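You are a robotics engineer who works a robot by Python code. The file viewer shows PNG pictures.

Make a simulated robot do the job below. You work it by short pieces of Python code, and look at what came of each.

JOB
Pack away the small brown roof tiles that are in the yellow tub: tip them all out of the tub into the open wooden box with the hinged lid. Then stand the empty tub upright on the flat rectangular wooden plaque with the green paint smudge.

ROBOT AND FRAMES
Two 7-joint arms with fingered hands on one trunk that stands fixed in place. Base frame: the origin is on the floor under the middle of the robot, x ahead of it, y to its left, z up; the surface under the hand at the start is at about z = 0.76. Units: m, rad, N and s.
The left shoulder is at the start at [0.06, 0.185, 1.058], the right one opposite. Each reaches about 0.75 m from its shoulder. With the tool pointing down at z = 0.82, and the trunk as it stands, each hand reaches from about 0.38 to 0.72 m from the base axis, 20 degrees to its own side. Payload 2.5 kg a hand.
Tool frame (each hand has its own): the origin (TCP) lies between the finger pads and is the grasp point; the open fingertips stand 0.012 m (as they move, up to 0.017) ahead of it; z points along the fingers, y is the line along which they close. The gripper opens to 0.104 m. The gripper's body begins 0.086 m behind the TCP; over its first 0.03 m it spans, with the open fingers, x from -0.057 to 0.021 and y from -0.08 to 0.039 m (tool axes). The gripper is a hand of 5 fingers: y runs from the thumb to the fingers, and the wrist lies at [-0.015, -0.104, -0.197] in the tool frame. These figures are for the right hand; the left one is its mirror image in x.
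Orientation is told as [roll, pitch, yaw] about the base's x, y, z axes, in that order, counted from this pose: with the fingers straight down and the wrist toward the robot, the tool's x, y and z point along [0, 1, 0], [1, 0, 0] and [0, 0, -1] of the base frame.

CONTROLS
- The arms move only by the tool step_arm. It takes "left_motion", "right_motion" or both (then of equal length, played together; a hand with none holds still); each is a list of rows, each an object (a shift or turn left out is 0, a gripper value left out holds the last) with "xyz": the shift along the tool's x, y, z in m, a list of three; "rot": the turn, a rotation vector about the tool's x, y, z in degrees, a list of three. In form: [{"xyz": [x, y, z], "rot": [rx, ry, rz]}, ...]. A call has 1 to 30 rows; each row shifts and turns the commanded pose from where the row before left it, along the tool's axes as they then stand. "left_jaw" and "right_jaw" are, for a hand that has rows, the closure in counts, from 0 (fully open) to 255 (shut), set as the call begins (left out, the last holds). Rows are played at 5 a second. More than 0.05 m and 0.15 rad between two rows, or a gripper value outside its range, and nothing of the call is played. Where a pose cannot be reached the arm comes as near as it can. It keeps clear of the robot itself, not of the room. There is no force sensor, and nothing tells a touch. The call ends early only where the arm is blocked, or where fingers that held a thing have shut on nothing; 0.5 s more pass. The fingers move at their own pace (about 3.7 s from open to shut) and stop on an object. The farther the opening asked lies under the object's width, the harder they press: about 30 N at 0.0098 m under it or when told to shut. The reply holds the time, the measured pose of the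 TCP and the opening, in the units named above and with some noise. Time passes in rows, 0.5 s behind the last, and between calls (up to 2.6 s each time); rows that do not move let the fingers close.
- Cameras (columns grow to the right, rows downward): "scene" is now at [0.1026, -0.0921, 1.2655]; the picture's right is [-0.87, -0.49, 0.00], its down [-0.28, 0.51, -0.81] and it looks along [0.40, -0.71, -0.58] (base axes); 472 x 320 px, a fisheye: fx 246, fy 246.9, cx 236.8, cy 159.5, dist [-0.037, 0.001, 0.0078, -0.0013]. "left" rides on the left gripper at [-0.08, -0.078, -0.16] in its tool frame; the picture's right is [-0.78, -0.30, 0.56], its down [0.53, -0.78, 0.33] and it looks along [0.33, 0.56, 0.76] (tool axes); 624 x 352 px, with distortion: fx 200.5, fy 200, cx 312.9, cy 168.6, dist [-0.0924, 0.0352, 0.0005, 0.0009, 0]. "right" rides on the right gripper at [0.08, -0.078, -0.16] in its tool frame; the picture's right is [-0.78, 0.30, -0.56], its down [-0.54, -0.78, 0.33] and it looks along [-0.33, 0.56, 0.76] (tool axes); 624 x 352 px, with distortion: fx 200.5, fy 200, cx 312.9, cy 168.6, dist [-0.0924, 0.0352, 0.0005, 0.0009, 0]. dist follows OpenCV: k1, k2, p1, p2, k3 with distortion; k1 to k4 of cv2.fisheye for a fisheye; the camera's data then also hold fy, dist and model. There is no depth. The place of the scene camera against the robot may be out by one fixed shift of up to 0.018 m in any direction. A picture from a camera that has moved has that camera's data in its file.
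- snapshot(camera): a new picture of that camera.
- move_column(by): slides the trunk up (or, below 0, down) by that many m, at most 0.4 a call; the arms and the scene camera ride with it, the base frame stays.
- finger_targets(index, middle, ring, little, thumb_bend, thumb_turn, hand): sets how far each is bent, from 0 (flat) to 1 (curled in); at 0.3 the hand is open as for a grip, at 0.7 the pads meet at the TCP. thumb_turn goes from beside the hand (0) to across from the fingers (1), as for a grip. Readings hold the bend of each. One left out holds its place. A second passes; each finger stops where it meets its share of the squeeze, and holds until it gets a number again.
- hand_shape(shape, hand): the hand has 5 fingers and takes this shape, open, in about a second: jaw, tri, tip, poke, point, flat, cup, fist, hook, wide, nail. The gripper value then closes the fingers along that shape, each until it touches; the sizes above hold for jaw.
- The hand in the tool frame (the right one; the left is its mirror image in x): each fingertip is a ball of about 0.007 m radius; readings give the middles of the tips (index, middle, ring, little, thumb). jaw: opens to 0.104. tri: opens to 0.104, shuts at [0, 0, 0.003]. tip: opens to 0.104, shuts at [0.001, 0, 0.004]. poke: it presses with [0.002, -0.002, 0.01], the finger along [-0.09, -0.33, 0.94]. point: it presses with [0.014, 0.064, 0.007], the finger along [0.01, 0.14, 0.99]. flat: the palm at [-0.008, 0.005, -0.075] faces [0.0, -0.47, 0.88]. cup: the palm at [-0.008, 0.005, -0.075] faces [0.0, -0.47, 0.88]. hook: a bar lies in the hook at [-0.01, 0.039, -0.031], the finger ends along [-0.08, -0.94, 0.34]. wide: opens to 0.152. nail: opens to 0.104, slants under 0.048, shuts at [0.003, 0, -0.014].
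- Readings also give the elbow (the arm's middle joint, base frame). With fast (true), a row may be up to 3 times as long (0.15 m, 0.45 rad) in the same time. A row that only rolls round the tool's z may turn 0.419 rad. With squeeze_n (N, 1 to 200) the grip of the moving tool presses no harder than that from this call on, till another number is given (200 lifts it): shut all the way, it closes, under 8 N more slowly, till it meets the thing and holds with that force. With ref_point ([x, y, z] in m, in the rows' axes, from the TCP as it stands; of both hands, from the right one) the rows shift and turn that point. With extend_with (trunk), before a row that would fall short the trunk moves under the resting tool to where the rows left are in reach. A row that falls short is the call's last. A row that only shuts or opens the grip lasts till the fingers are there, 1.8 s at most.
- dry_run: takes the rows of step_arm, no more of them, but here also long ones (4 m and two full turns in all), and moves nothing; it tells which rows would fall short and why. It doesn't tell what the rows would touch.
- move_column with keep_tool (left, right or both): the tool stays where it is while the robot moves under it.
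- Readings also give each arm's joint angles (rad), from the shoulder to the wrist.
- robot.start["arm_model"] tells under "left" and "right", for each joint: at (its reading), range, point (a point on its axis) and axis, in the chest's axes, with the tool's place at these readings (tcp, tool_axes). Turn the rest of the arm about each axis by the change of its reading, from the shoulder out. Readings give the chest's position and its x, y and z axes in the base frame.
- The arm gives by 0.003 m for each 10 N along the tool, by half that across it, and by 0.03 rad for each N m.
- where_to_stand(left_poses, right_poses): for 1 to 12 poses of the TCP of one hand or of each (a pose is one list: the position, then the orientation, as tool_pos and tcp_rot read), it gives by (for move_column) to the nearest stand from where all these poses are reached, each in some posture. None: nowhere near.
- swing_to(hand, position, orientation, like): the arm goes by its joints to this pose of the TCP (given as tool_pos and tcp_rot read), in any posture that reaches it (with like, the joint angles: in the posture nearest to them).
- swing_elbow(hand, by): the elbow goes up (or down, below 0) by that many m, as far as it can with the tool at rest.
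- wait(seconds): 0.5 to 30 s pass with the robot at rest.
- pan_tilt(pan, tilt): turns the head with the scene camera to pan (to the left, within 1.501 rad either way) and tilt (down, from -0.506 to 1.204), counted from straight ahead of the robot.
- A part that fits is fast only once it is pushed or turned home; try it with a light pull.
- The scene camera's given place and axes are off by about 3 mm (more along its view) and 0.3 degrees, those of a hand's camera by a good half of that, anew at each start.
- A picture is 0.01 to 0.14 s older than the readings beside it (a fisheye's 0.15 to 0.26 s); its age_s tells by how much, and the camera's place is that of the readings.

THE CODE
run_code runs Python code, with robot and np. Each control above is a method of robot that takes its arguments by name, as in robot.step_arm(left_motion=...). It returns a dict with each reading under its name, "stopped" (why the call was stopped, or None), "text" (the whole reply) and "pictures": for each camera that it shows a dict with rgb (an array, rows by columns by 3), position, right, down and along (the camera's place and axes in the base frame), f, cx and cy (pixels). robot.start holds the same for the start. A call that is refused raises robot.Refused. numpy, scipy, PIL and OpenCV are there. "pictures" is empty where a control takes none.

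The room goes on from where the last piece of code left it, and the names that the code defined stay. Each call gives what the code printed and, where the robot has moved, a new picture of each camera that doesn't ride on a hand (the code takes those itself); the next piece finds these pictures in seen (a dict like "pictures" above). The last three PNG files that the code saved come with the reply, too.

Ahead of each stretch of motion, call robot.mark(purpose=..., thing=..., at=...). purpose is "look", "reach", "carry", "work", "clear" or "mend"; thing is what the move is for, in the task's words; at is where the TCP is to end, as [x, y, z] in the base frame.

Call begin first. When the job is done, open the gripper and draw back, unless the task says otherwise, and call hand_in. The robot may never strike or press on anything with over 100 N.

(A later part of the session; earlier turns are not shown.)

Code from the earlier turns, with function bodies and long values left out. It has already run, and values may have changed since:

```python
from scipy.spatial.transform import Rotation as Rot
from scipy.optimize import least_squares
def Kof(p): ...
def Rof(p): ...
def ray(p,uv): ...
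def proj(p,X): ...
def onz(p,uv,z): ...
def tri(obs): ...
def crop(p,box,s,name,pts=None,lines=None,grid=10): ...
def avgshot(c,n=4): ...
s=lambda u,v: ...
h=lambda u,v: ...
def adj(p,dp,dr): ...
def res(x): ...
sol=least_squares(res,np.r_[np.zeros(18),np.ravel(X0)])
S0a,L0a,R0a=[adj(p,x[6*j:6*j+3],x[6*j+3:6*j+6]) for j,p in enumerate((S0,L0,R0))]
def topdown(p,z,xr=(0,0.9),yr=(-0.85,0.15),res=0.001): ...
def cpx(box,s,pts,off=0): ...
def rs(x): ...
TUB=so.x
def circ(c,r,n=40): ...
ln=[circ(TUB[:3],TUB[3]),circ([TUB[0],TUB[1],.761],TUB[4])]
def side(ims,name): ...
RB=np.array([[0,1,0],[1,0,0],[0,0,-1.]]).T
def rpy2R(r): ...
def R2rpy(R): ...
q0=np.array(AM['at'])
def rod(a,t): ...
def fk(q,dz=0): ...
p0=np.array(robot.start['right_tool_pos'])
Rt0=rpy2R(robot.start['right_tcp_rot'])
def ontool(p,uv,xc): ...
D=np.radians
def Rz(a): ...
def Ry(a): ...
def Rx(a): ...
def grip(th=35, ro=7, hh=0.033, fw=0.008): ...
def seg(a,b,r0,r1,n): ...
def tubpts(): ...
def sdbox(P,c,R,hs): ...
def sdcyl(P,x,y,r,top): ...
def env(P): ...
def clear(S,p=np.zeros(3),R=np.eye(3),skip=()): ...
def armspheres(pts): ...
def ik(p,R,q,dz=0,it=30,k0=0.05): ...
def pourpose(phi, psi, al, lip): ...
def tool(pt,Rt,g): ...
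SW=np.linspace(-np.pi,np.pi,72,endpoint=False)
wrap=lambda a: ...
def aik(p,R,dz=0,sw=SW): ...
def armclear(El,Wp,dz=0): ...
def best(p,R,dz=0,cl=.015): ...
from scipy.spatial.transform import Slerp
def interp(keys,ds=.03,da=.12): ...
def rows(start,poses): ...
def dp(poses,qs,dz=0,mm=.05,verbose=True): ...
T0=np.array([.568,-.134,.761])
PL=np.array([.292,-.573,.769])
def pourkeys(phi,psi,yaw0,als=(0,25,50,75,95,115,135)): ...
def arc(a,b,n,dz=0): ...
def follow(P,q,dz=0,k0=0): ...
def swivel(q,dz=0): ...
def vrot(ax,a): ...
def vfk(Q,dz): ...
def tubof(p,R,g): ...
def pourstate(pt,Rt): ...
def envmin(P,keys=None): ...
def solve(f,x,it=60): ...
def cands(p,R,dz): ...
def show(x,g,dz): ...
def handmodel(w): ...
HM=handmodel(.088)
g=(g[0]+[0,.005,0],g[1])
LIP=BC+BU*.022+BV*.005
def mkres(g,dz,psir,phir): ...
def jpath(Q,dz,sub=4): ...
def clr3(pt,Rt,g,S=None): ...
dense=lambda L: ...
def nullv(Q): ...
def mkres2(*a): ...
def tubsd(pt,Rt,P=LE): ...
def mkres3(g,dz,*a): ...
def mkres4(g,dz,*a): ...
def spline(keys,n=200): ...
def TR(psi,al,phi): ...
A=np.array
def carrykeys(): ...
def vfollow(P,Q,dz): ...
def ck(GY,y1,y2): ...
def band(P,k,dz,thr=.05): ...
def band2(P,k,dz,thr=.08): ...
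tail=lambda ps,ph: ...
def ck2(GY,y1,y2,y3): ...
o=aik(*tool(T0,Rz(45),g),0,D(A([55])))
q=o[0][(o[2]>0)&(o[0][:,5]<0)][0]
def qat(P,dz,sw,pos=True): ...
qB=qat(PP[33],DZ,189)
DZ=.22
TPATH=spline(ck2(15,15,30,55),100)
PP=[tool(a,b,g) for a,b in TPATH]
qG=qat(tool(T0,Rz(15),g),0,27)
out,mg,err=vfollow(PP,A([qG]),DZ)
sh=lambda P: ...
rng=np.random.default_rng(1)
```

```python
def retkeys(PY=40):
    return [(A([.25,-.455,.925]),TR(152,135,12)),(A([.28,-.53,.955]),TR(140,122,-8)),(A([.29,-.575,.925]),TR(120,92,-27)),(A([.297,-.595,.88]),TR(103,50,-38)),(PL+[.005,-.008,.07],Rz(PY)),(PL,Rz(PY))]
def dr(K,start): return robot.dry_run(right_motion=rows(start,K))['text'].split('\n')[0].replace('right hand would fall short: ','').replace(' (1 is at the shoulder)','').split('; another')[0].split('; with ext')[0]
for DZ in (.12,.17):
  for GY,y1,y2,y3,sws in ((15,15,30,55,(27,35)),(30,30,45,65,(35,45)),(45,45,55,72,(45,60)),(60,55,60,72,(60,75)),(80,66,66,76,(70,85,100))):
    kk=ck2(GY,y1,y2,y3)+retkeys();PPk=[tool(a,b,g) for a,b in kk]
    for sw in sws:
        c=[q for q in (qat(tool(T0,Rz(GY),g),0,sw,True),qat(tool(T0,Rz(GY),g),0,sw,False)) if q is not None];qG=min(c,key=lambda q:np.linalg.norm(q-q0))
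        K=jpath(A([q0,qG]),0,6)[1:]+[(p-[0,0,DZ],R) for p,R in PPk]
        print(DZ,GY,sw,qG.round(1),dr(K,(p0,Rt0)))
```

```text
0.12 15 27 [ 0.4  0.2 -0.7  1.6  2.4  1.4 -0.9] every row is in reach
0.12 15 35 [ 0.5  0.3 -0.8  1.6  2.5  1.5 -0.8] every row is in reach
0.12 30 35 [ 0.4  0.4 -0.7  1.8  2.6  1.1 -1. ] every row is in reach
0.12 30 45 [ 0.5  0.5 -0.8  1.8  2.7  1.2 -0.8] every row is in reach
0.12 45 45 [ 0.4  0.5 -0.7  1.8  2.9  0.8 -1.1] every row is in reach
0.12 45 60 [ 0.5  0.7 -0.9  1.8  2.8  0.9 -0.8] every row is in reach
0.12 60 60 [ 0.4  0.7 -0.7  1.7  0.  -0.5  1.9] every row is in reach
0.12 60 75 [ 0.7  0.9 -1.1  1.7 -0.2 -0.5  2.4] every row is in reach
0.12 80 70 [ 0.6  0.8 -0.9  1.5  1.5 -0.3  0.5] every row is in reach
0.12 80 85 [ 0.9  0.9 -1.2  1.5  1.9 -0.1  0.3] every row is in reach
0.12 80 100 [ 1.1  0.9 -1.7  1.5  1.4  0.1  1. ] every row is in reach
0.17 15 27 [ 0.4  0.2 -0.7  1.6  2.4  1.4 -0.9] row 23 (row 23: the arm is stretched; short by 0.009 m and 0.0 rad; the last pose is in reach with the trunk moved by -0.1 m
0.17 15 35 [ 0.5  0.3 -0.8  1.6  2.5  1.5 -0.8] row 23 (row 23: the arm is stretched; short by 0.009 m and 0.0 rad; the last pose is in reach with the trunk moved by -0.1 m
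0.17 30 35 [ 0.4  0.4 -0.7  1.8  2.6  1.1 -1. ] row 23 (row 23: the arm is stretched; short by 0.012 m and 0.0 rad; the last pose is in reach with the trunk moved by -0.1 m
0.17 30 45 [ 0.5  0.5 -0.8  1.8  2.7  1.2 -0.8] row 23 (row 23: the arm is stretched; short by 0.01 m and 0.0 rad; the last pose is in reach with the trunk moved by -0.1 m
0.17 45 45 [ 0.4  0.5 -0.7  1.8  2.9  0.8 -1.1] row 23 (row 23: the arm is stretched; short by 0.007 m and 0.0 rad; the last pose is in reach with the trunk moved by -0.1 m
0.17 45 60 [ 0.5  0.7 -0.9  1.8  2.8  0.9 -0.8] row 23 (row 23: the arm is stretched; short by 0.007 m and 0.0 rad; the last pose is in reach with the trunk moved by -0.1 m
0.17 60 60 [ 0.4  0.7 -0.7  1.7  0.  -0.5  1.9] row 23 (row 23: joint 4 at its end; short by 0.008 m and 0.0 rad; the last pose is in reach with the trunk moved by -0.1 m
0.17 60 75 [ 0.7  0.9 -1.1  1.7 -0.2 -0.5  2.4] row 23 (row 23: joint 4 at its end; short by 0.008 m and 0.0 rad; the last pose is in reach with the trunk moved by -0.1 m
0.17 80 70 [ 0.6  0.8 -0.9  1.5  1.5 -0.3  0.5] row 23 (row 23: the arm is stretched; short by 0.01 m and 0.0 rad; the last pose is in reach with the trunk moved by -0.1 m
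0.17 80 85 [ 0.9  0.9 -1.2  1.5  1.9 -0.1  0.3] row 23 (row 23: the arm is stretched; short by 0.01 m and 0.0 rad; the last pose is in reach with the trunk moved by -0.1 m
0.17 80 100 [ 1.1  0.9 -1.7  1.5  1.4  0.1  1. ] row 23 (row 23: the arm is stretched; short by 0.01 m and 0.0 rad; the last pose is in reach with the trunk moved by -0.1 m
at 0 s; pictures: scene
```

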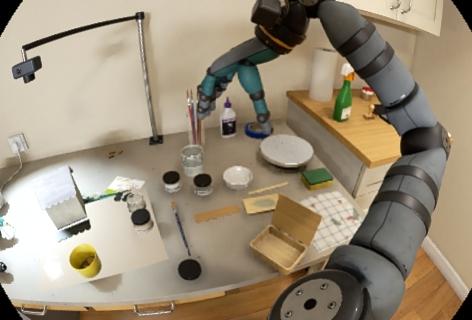

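```python
def resample(P,ds=.03,da=.1,ease=(True,True),n=None):
    ps=A([a for a,b in P]);Rs=Rot.from_matrix([b for a,b in P])
    d=np.maximum(np.linalg.norm(np.diff(ps,axis=0),axis=1)/ds,(Rs[1:]*Rs[:-1].inv()).magnitude()/da)+1e-9;t=np.r_[0,np.cumsum(d)]
    for m in range(1 if n is None else n,200):
        w=np.ones(m);i=np.arange(m)
        if ease[0]: w=np.minimum(w,(i+1)/3)
        if ease[1]: w=np.minimum(w,(m-i)/4)
        if w.sum()>=t[-1] or n: break
    tt=np.minimum(np.cumsum(w)/w.sum()*t[-1],t[-1])
    return list(zip(A([np.interp(tt,t,ps[:,j]) for j in range(3)]).T,Slerp(t,Rs)(tt).as_matrix()))
DZ=.12
for GY in (60,70,80):
    G_=tool(T0,Rz(GY),g);PRE=(G_[0]-.06*G_[1][:,2]+[0,0,.015],G_[1])
    sl=Slerp([0,1],Rot.from_matrix([Rt0,PRE[1]]))
    mid=(A([.455,-.335,.975]),sl(.58).as_matrix())
    RP=resample(spline([(p0,Rt0),mid,PRE]),.035,.1)
    out,mg,err=vfollow(RP+interp([PRE,G_]),A([q0]),0)
    print(GY,len(RP),out[-1,0].round(2),mg,err,min(clear(handmodel(.104),*a) for a in RP))
    for DZ in (.06,.09,.12):
        K=RP[1::3]+[PRE,G_]+[(p-[0,0,DZ],R) for p,R in [tool(a,b,g) for a,b in ck2(GY,min(GY,66),64,76)+[pourpose(34,158,147,LIP+[0,0,.015])]+retkeys()]]
        print('   ',DZ,dr(K,(p0,Rt0)))
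```

```text
60 16 [ 0.52  0.8  -0.87  1.75 -0.06 -0.52  2.1 ] [0.437] [0.0002] (np.float64(0.04873054747191714), 'jar1', 52)
    0.06 row 10, 19, 20 (row 10: joint 1 at its end; short by 0.06 m and 0.087 rad
    0.09 every row is in reach
    0.12 every row is in reach
70 16 [ 0.51  0.8  -0.78  1.64  0.49 -0.31  1.51] [0.4343] [0.0002] (np.float64(0.04149115157576383), 'jar1', 58)
    0.06 every row is in reach
    0.09 every row is in reach
    0.12 every row is in reach
80 16 [ 0.74  0.89 -1.05  1.5   1.65 -0.15  0.48] [0.4317] [0.] (np.float64(0.038522157997114975), 'jar1', 59)
    0.06 row 18, 19, 20 (row 18: joint 7 at its end; short by 0.002 m and 0.052 rad
    0.09 every row is in reach
    0.12 every row is in reach
at 0 s; pictures: scene
```

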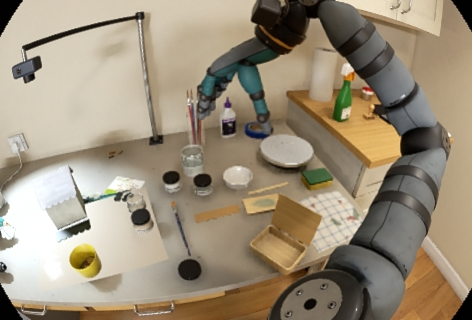

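```python
DZ=.12;GY=72
G_=tool(T0,Rz(GY),g);PRE=(G_[0]-.06*G_[1][:,2]+[0,0,.015],G_[1])
sl=Slerp([0,1],Rot.from_matrix([RB,PRE[1]]));mid=(A([.455,-.335,.975]),sl(.58).as_matrix())
CMD=(p0.copy(),RB.copy())
RP=resample(spline([CMD,mid,PRE]),.035,.1)
def meas(r): return A(r['right_tool_pos']),rpy2R(r['right_tcp_rot'])
def rep(r):
    m=meas(r);print('t',r['time'],'stopped',r['stopped'],'pos',m[0],'err',m[0]-CMD[0],Rot.from_matrix(m[1]@CMD[1].T).as_rotvec(degrees=True).round(2),'w',r['right_width'],'\nq',r['right_joint angles'],'elbow',r['right_elbow'],'chest',r['chest position'],'\nbend',r['right_bend'],r['right_fingertips'])
def go(P,**kw):
    global CMD,last
    last=robot.step_arm(right_motion=rows(CMD,P),**kw);CMD=P[-1];rep(last);return last
robot.mark(purpose='reach',thing='yellow tub',at=[float(v) for v in G_[0]])
r=go(RP);print(r['text'][:300]);print(vfollow(RP,A([q0]),0)[0][-1])
R1=avgshot('right');S1=avgshot('scene');L1=avgshot('left')
cS=x_sc=sol.x[:6];S1a=adj(S1,cS[:3],cS[3:]);L1a=adj(L1,sol.x[6:9],sol.x[9:12])
crop(R1,(150,60,450,340),4,'a.png',lines=ln,grid=20)
side([crop(S1a,(40,190,170,300),6,None,lines=ln),crop(L1a,(350,90,480,200),6,None,lines=ln)],'b.png')
```

```text
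t 4.3 stopped None pos [ 0.5437 -0.1703  0.8399] err [-0.0008  0.0016 -0.0003] [0.16 0.1  0.09] w 0.104 
q [0.552, 1.058, -0.785, 1.777, 0.864, -0.272, 1.326] elbow [0.1458, -0.4115, 0.9418] chest [0.0039, -0.0009, 1.0581] 
bend [0.3, 0.3, 0.3, 0.3, 0.3, 0.97] [[0.0063, 0.058, 0.003], [-0.0113, 0.0592, 0.0036], [-0.0275, 0.0586, -0.0009], [-0.0433, 0.0566, -0.0192], [0.0003, -0.0591, 0.002]]
time: 4.3
left_tool_pos: [0.3832, -0.0165, 1.1333]
left_tcp_rot: [-0.002, 0.001, 0.001]
left_width: 0.1036
left_shape: jaw
left_bend: [0.3, 0.3, 0.3, 0.3, 0.3, 0.97]
left_fingertips: [[-0.0059, 0.0588, 0.0032], [0.0106, 0.0591, 0.004], [0.0281, 0.0599, 0.0005], [0.0429, 0.0577, -0.0189], [-0.0007, -
[[ 0.5801  1.0707 -0.8278  1.7708  0.8338 -0.2544  1.3716]]
at 4 s; pictures: scene, a.png, b.png
```

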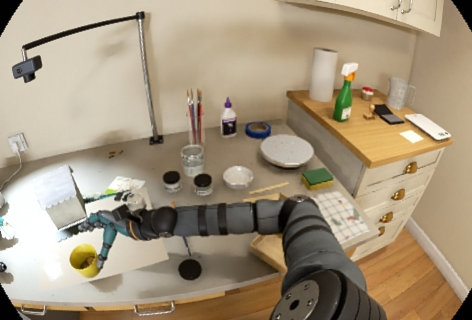

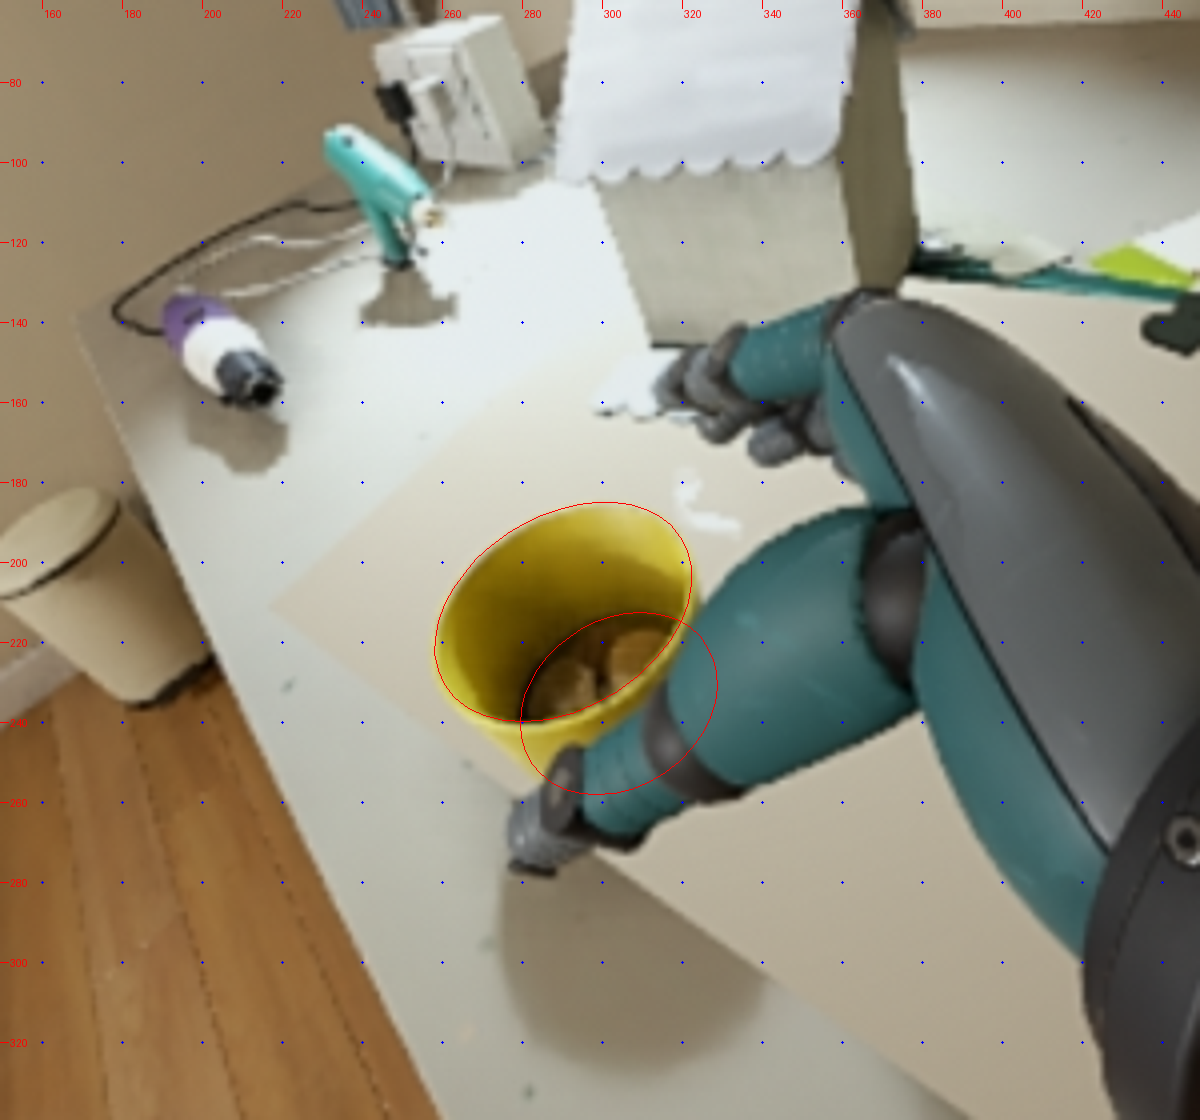

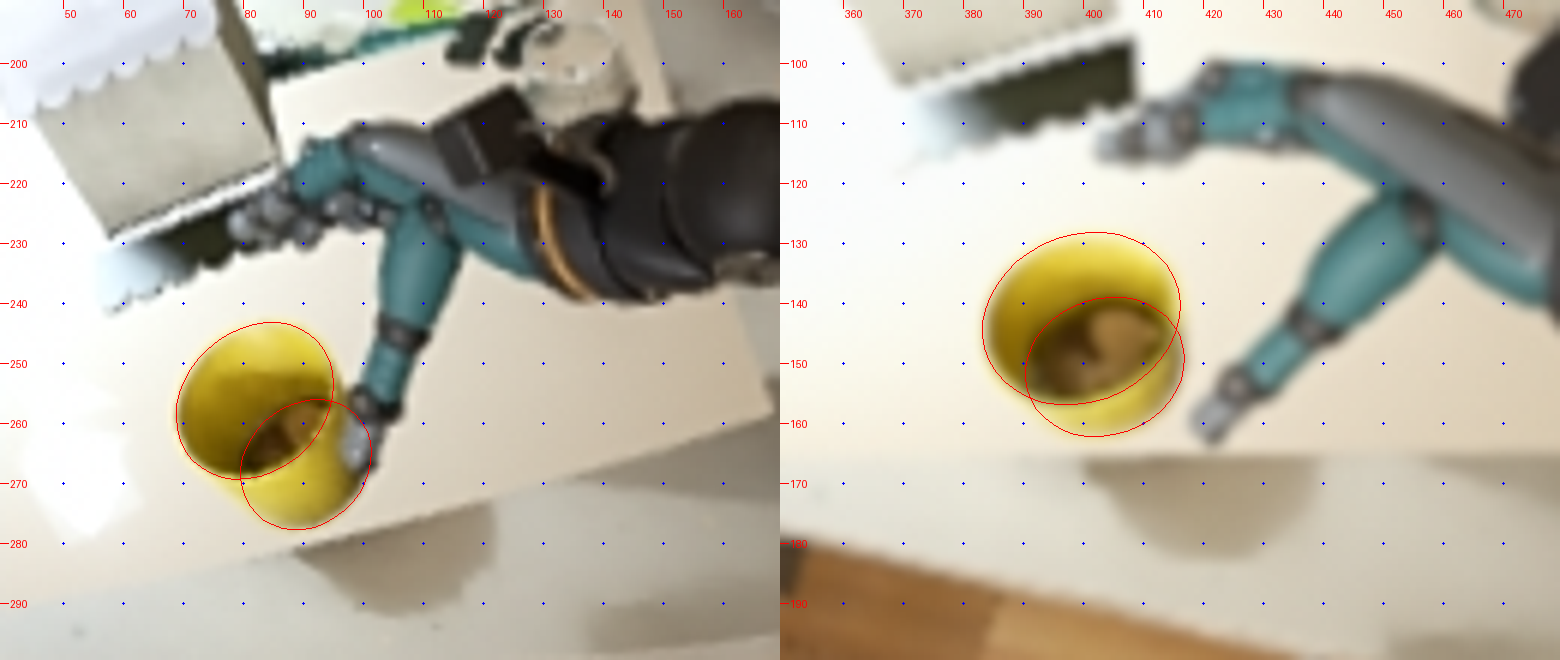

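```python
im=crop(R1,(245,175,345,270),10,'a.png')
rim1=cpx((150,60),4,[(434,655),(455,590),(520,530),(600,503),(660,520),(693,580),(675,645),(610,705),(530,727),(465,712)])
def rs2(x):
    return np.r_[rs(x),2*(np.linalg.norm(onz(R1,rim1,x[2])[:,:2]-x[:2],axis=1)-x[3])]
so=least_squares(rs2,TUB);print(so.x,np.std(so.fun))
print(tri([(R1,cpx((150,60),4,[(266,605)])[0]),(R0a,h(298,69))]))
m=meas(last);tips=A(last['right_fingertips'])@m[1].T+m[0];print(tips)
print('thumb',tri([(S1a,(98.8,264.5)),(L1a,(421,159.7))]),'index',tri([(S1a,(80,226.5)),(L1a,(404.5,113.5))]))
K=[G_]+[(p-[0,0,DZ],R) for p,R in [tool(a,b,g) for a,b in ck2(GY,66,64,76)+[pourpose(34,158,147,LIP+[0,0,.015])]+retkeys()]]
print(dr(K,CMD))
```

```text
[ 0.5679 -0.1339  0.8112  0.0405  0.0346] 0.0011672595176068902
(array([0.6268, 0.0316, 0.7715]), [array([ 0.1, -0.3]), array([-0.2,  0.1])])
[[ 0.5993 -0.1821  0.8534]
 [ 0.6001 -0.1918  0.8388]
 [ 0.5975 -0.2042  0.8277]
 [ 0.5888 -0.2265  0.824 ]
 [ 0.489  -0.1507  0.829 ]]
thumb (array([ 0.4881, -0.1476,  0.8372]), [array([-0.1,  0.1]), array([ 0.2, -0.1])]) index (array([ 0.5996, -0.18  ,  0.86  ]), [array([-0.2,  0.3]), array([ 0.3, -0.3])])
every row is in reach
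at 4 s; pictures: scene, a.png
```

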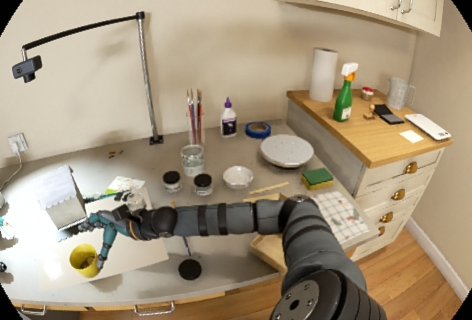

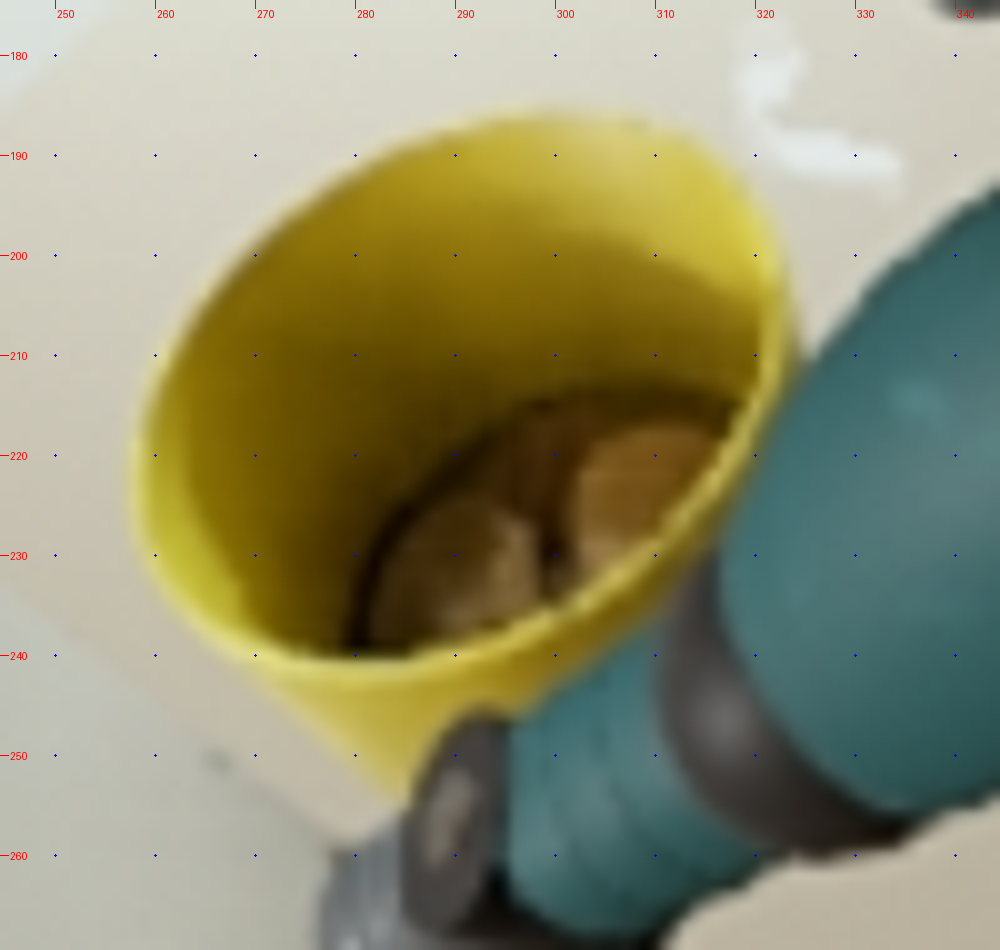

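```python
side([topdown(p,0.7605,(0.44,0.80),(-0.26,0.06),0.00055) for p in (R1,L1a,R0a)],'a.png')
rim1=cpx((245,175),10,[(130,480),(160,330),(260,205),(400,128),(560,105),(690,135),(770,235),(780,360),(735,485),(650,570),(520,650),(360,684),(230,655),(150,570)])
so=least_squares(rs2,TUB);print(so.x,np.std(so.fun))
```

```text
[ 0.5663 -0.1341  0.8135  0.0413  0.0335] 0.0018563923577333084
at 4 s; pictures: a.png
```

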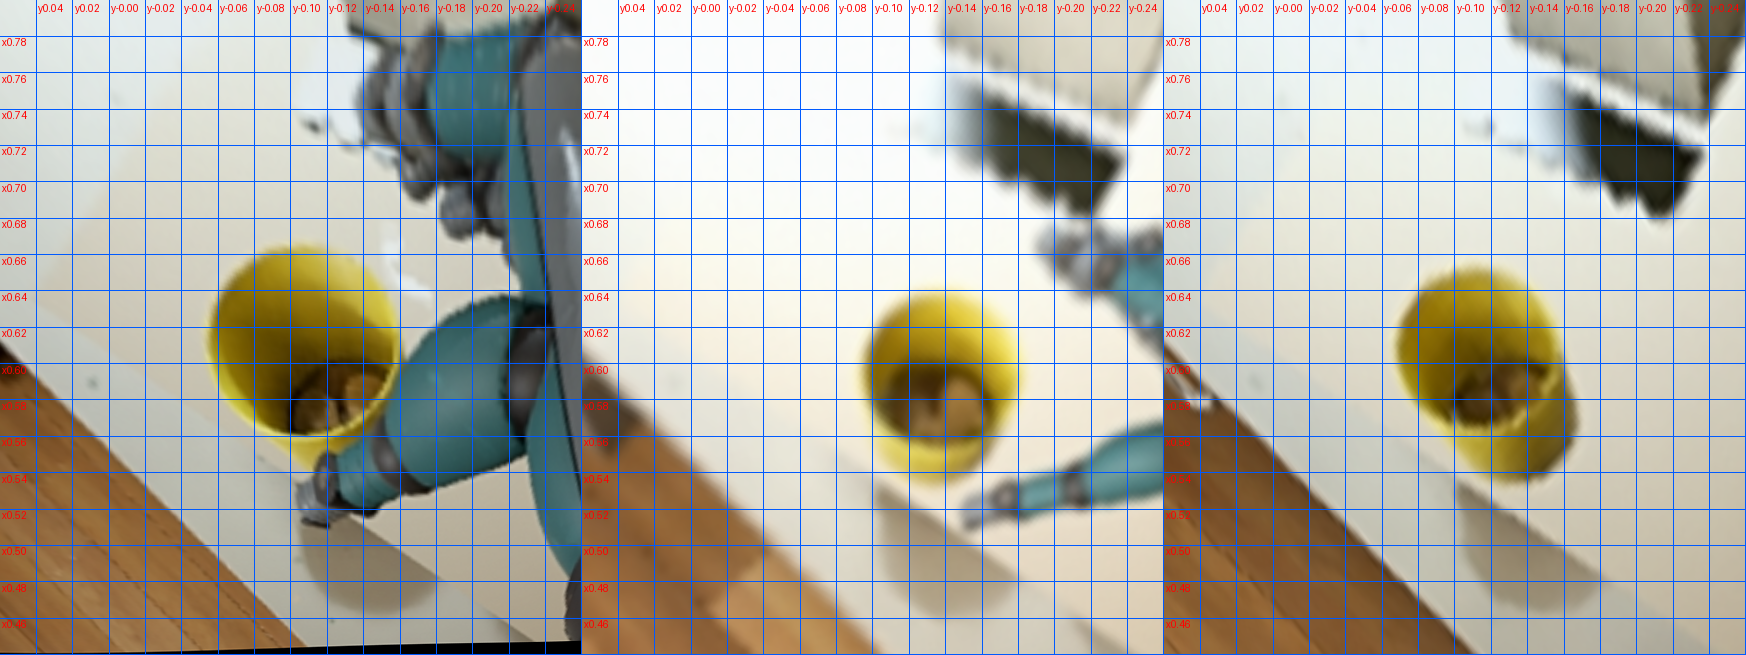

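```python
T0=A([.567,-.134,.761]);G_=tool(T0,Rz(GY),g)
OFF=meas(last)[0]-CMD[0];CMD=(CMD[0]+OFF,CMD[1])
robot.mark(purpose='reach',thing='yellow tub',at=[float(v) for v in G_[0]])
r=go(resample([CMD,G_],.02,.1))
r=go([CMD,CMD],right_jaw=88,squeeze_n=14)
R2=avgshot('right');S2=adj(avgshot('scene'),cS[:3],cS[3:]);L2=adj(avgshot('left'),sol.x[6:9],sol.x[9:12])
crop(R2,(230,120,400,300),6,'a.png',lines=ln,grid=20)
side([crop(S2,(40,200,140,300),8,None,lines=ln),crop(L2,(360,90,460,190),8,None,lines=ln)],'b.png')
```

```text
t 5.9 stopped None pos [ 0.5643 -0.1261  0.7941] err [-0.0001 -0.0003  0.0011] [0.16 0.1  0.2 ] w 0.104 
q [0.515, 0.815, -0.766, 1.628, 0.698, -0.288, 1.302] elbow [0.1711, -0.3719, 0.8939] chest [0.0041, -0.0006, 1.0581] 
bend [0.3, 0.3, 0.3, 0.3, 0.3, 0.97] [[0.0063, 0.058, 0.003], [-0.0113, 0.0592, 0.0036], [-0.0275, 0.0586, -0.0009], [-0.0433, 0.0566, -0.0192], [0.0003, -0.0591, 0.002]]
t 7.6 stopped None pos [ 0.5642 -0.1262  0.7942] err [-0.0002 -0.0004  0.0012] [0.16 0.1  0.09] w 0.0714 
q [0.515, 0.815, -0.764, 1.63, 0.696, -0.29, 1.304] elbow [0.1711, -0.3719, 0.8939] chest [0.0041, -0.0006, 1.0581] 
bend [0.42, 0.43, 0.45, 0.46, 0.43, 0.99] [[0.0058, 0.0434, 0.004], [-0.0109, 0.0415, 0.0047], [-0.027, 0.0394, -0.0003], [-0.0432, 0.0406, -0.0125], [0.0002, -0.0403, 0.0027]]
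at 8 s; pictures: scene, a.png, b.png
```

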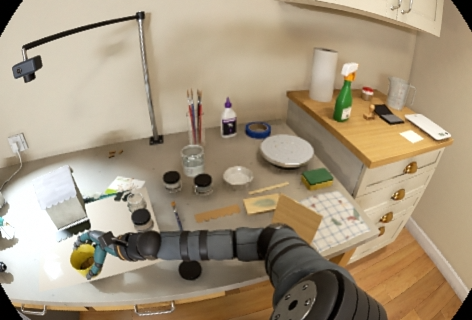

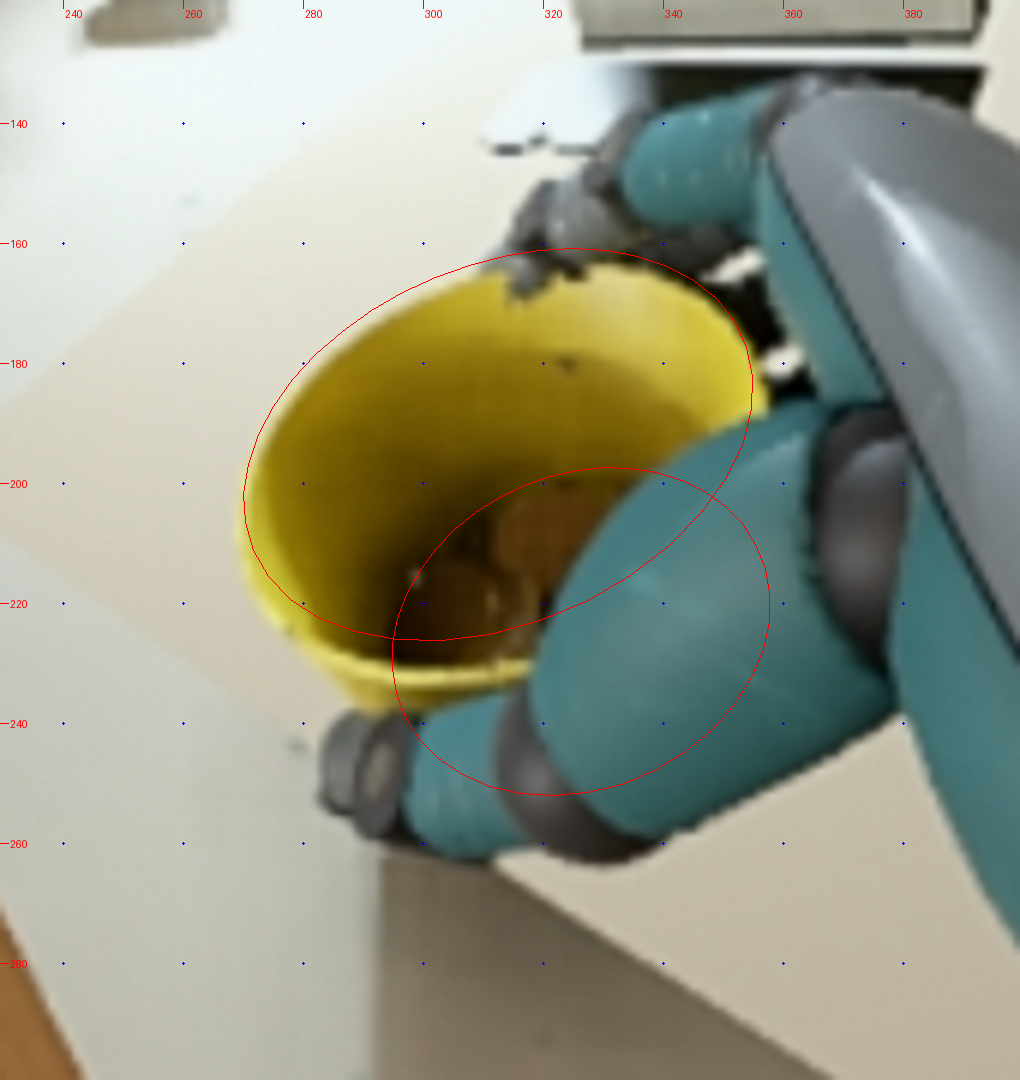

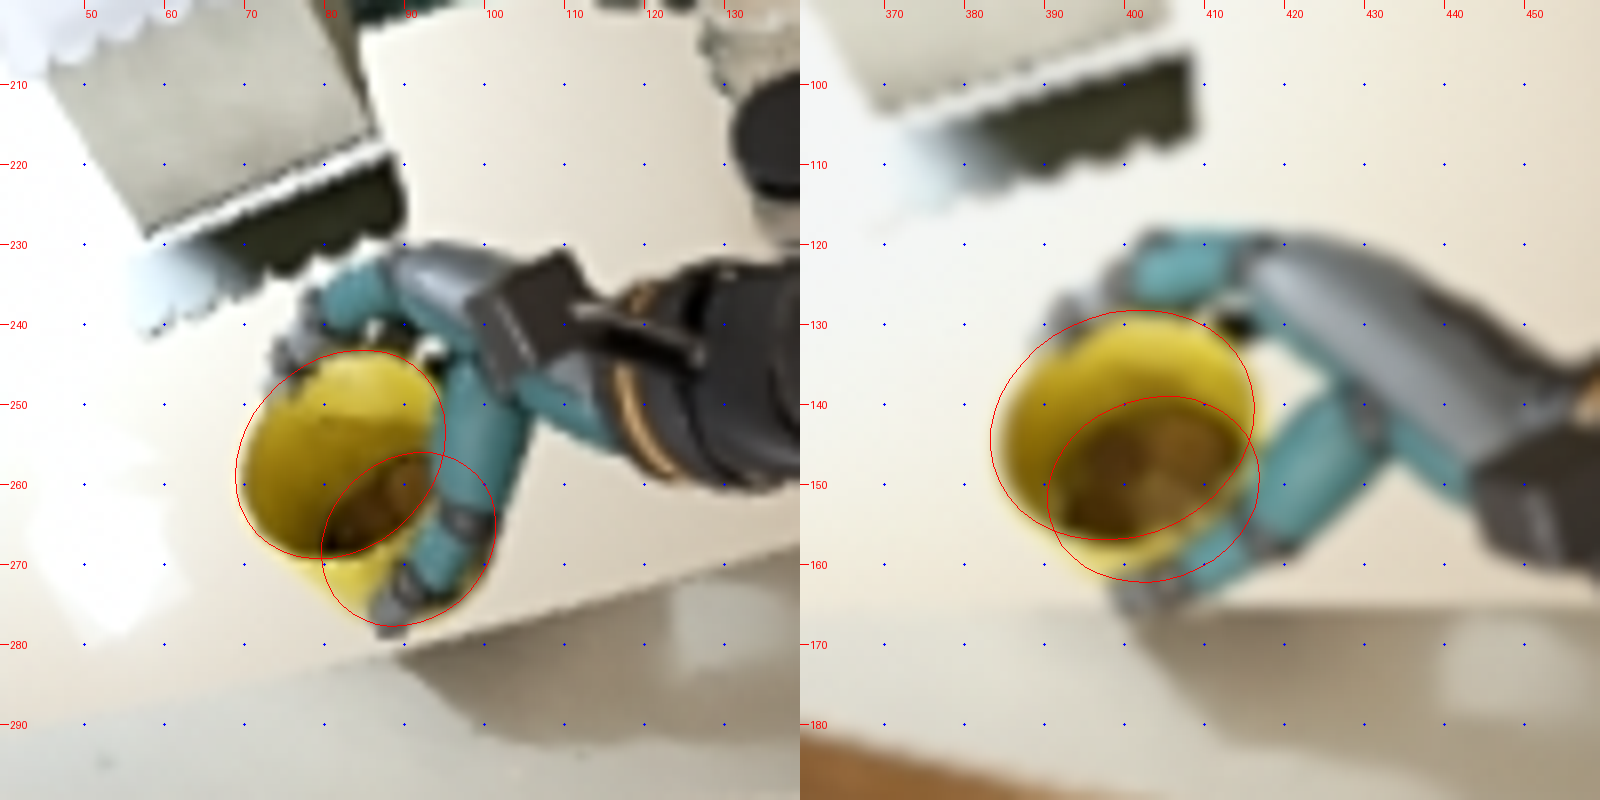

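```python
r=go([CMD],right_jaw=108)
R3=avgshot('right');S3=adj(avgshot('scene'),cS[:3],cS[3:]);L3=adj(avgshot('left'),sol.x[6:9],sol.x[9:12])
crop(R3,(230,120,400,300),6,'a.png',grid=20)
side([crop(S3,(40,200,140,300),8,None),crop(L3,(360,90,460,190),8,None)],'b.png')
print(r['text'])
```

```text
t 8.0 stopped None pos [ 0.5642 -0.1262  0.7943] err [-0.0002 -0.0004  0.0013] [0.16 0.1  0.09] w 0.07 
q [0.515, 0.815, -0.764, 1.63, 0.696, -0.29, 1.304] elbow [0.1711, -0.3719, 0.8939] chest [0.0041, -0.0006, 1.0581] 
bend [0.42, 0.43, 0.45, 0.46, 0.43, 0.99] [[0.0058, 0.0434, 0.004], [-0.0109, 0.0415, 0.0047], [-0.0282, 0.0405, 0.0002], [-0.0432, 0.0406, -0.0125], [0.0002, -0.0403, 0.0027]]
time: 8.0
left_tool_pos: [0.3832, -0.0164, 1.1333]
left_tcp_rot: [-0.002, 0.001, 0.001]
left_width: 0.1036
left_shape: jaw
left_bend: [0.3, 0.3, 0.3, 0.3, 0.3, 0.97]
left_fingertips: [[-0.0059, 0.0588, 0.0032], [0.0106, 0.0591, 0.004], [0.0281, 0.0599, 0.0005], [0.0429, 0.0577, -0.0189], [-0.0007, -0.0591, 0.0015]]
left_joint angles: [2.253, 0.255, -1.288, 1.609, 1.618, -1.861, 1.368]
left_elbow: [0.262, 0.2371, 1.2324]
right_tool_pos: [0.5642, -0.1262, 0.7943]
right_tcp_rot: [0.997, -0.172, -0.313]
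right_width: 0.07
right_shape: jaw
right_bend: [0.42, 0.43, 0.45, 0.46, 0.43, 0.99]
right_fingertips: [[0.0058, 0.0434, 0.004], [-0.0109, 0.0415, 0.0047], [-0.0282, 0.0405, 0.0002], [-0.0432, 0.0406, -0.0125], [0.0002, -0.0403, 0.0027]]
right_joint angles: [0.515, 0.815, -0.764, 1.63, 0.696, -0.29, 1.304]
right_elbow: [0.1711, -0.3719, 0.8939]
right joints allow a turn about the tool's z of: [2.618, -1.396]
trunk travel left (down, up): [-0.613, 0.237]
chest position: [0.0041, -0.0006, 1.0581]
chest axes: [[1.0, 0.0, -0.0035], [0.0, 1.0, 0.0012], [0.0035, -0.0012, 1.0]]
head pan, tilt: [-1.063, 0.616]
at 8 s; pictures: scene, a.png, b.png
```

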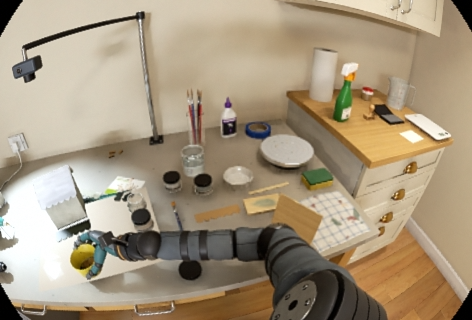

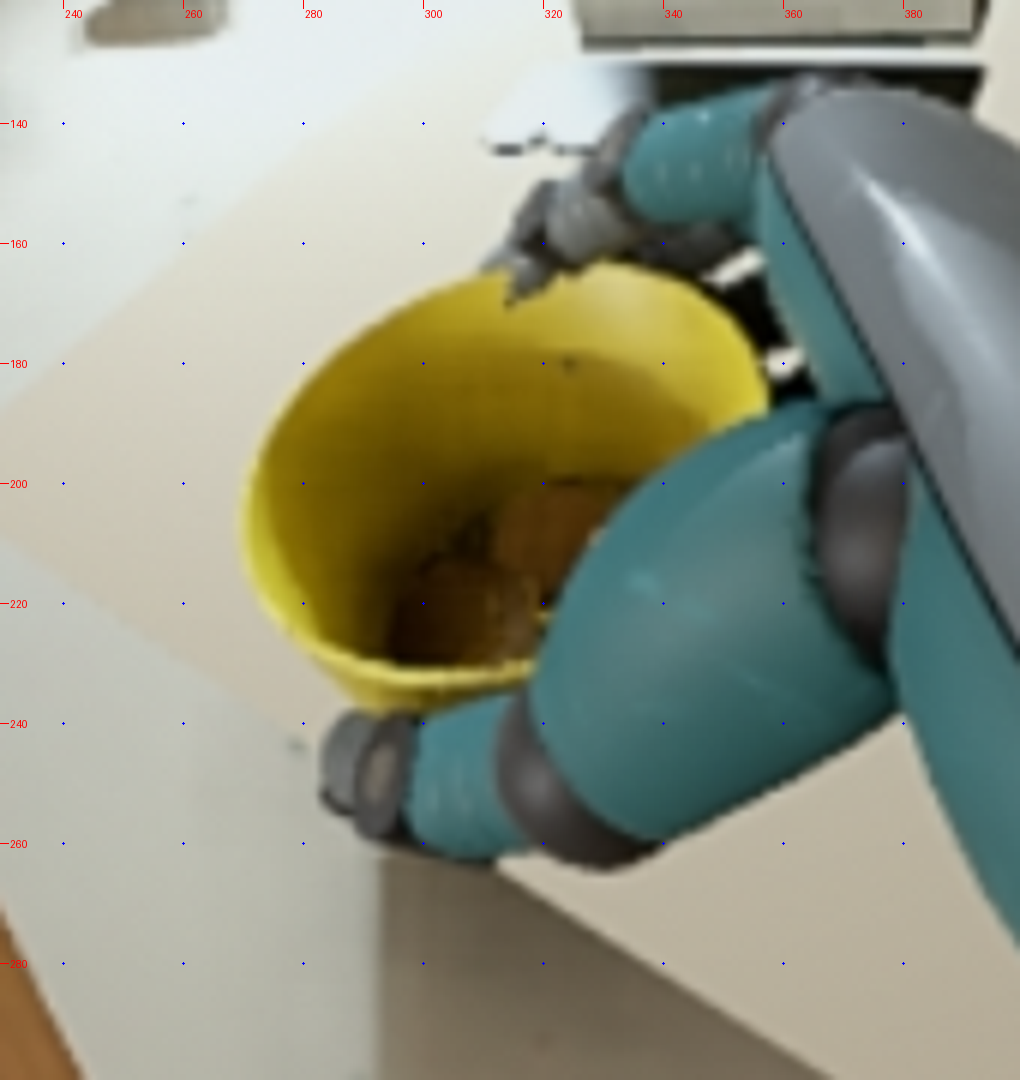

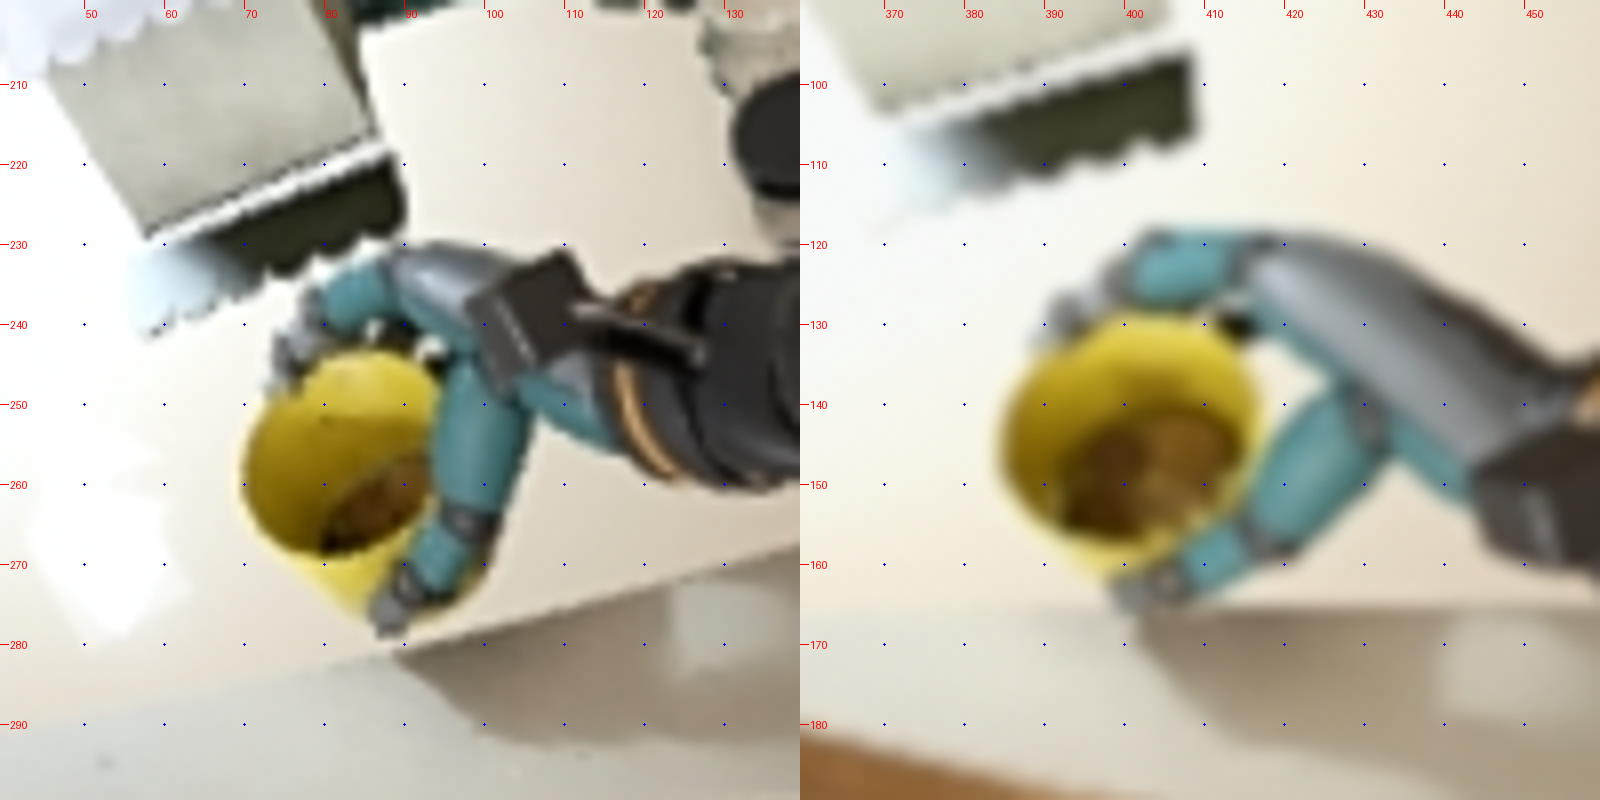

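```python
MG=meas(last)
robot.mark(purpose='carry',thing='yellow tub with the roof tiles',at=[.245,-.41,.88])
last=robot.move_column(by=DZ);CMD=(CMD[0]+[0,0,DZ],CMD[1]);rep(last)
R4=avgshot('right');S4=adj(avgshot('scene'),cS[:3],cS[3:]);L4=adj(avgshot('left'),sol.x[6:9],sol.x[9:12])
crop(R4,(255,140,375,270),8,'a.png',grid=10)
side([crop(S4,(40,200,140,300),8,None),crop(L4,(360,90,460,190),8,None)],'b.png')
```

```text
t 10.0 stopped None pos [ 0.5636 -0.127   0.9129] err [-0.0008 -0.0012 -0.0001] [0.16 0.1  0.09] w 0.068 
q [0.51, 0.815, -0.763, 1.632, 0.696, -0.288, 1.304] elbow [0.1677, -0.3707, 1.0169] chest [0.0044, -0.0024, 1.1781] 
bend [0.43, 0.44, 0.45, 0.48, 0.44, 0.99] [[0.0057, 0.0422, 0.004], [-0.0102, 0.0412, 0.0035], [-0.0282, 0.0405, 0.0002], [-0.0425, 0.0395, -0.0134], [0.0002, -0.0403, 0.0027]]
at 10 s; pictures: scene, a.png, b.png
```

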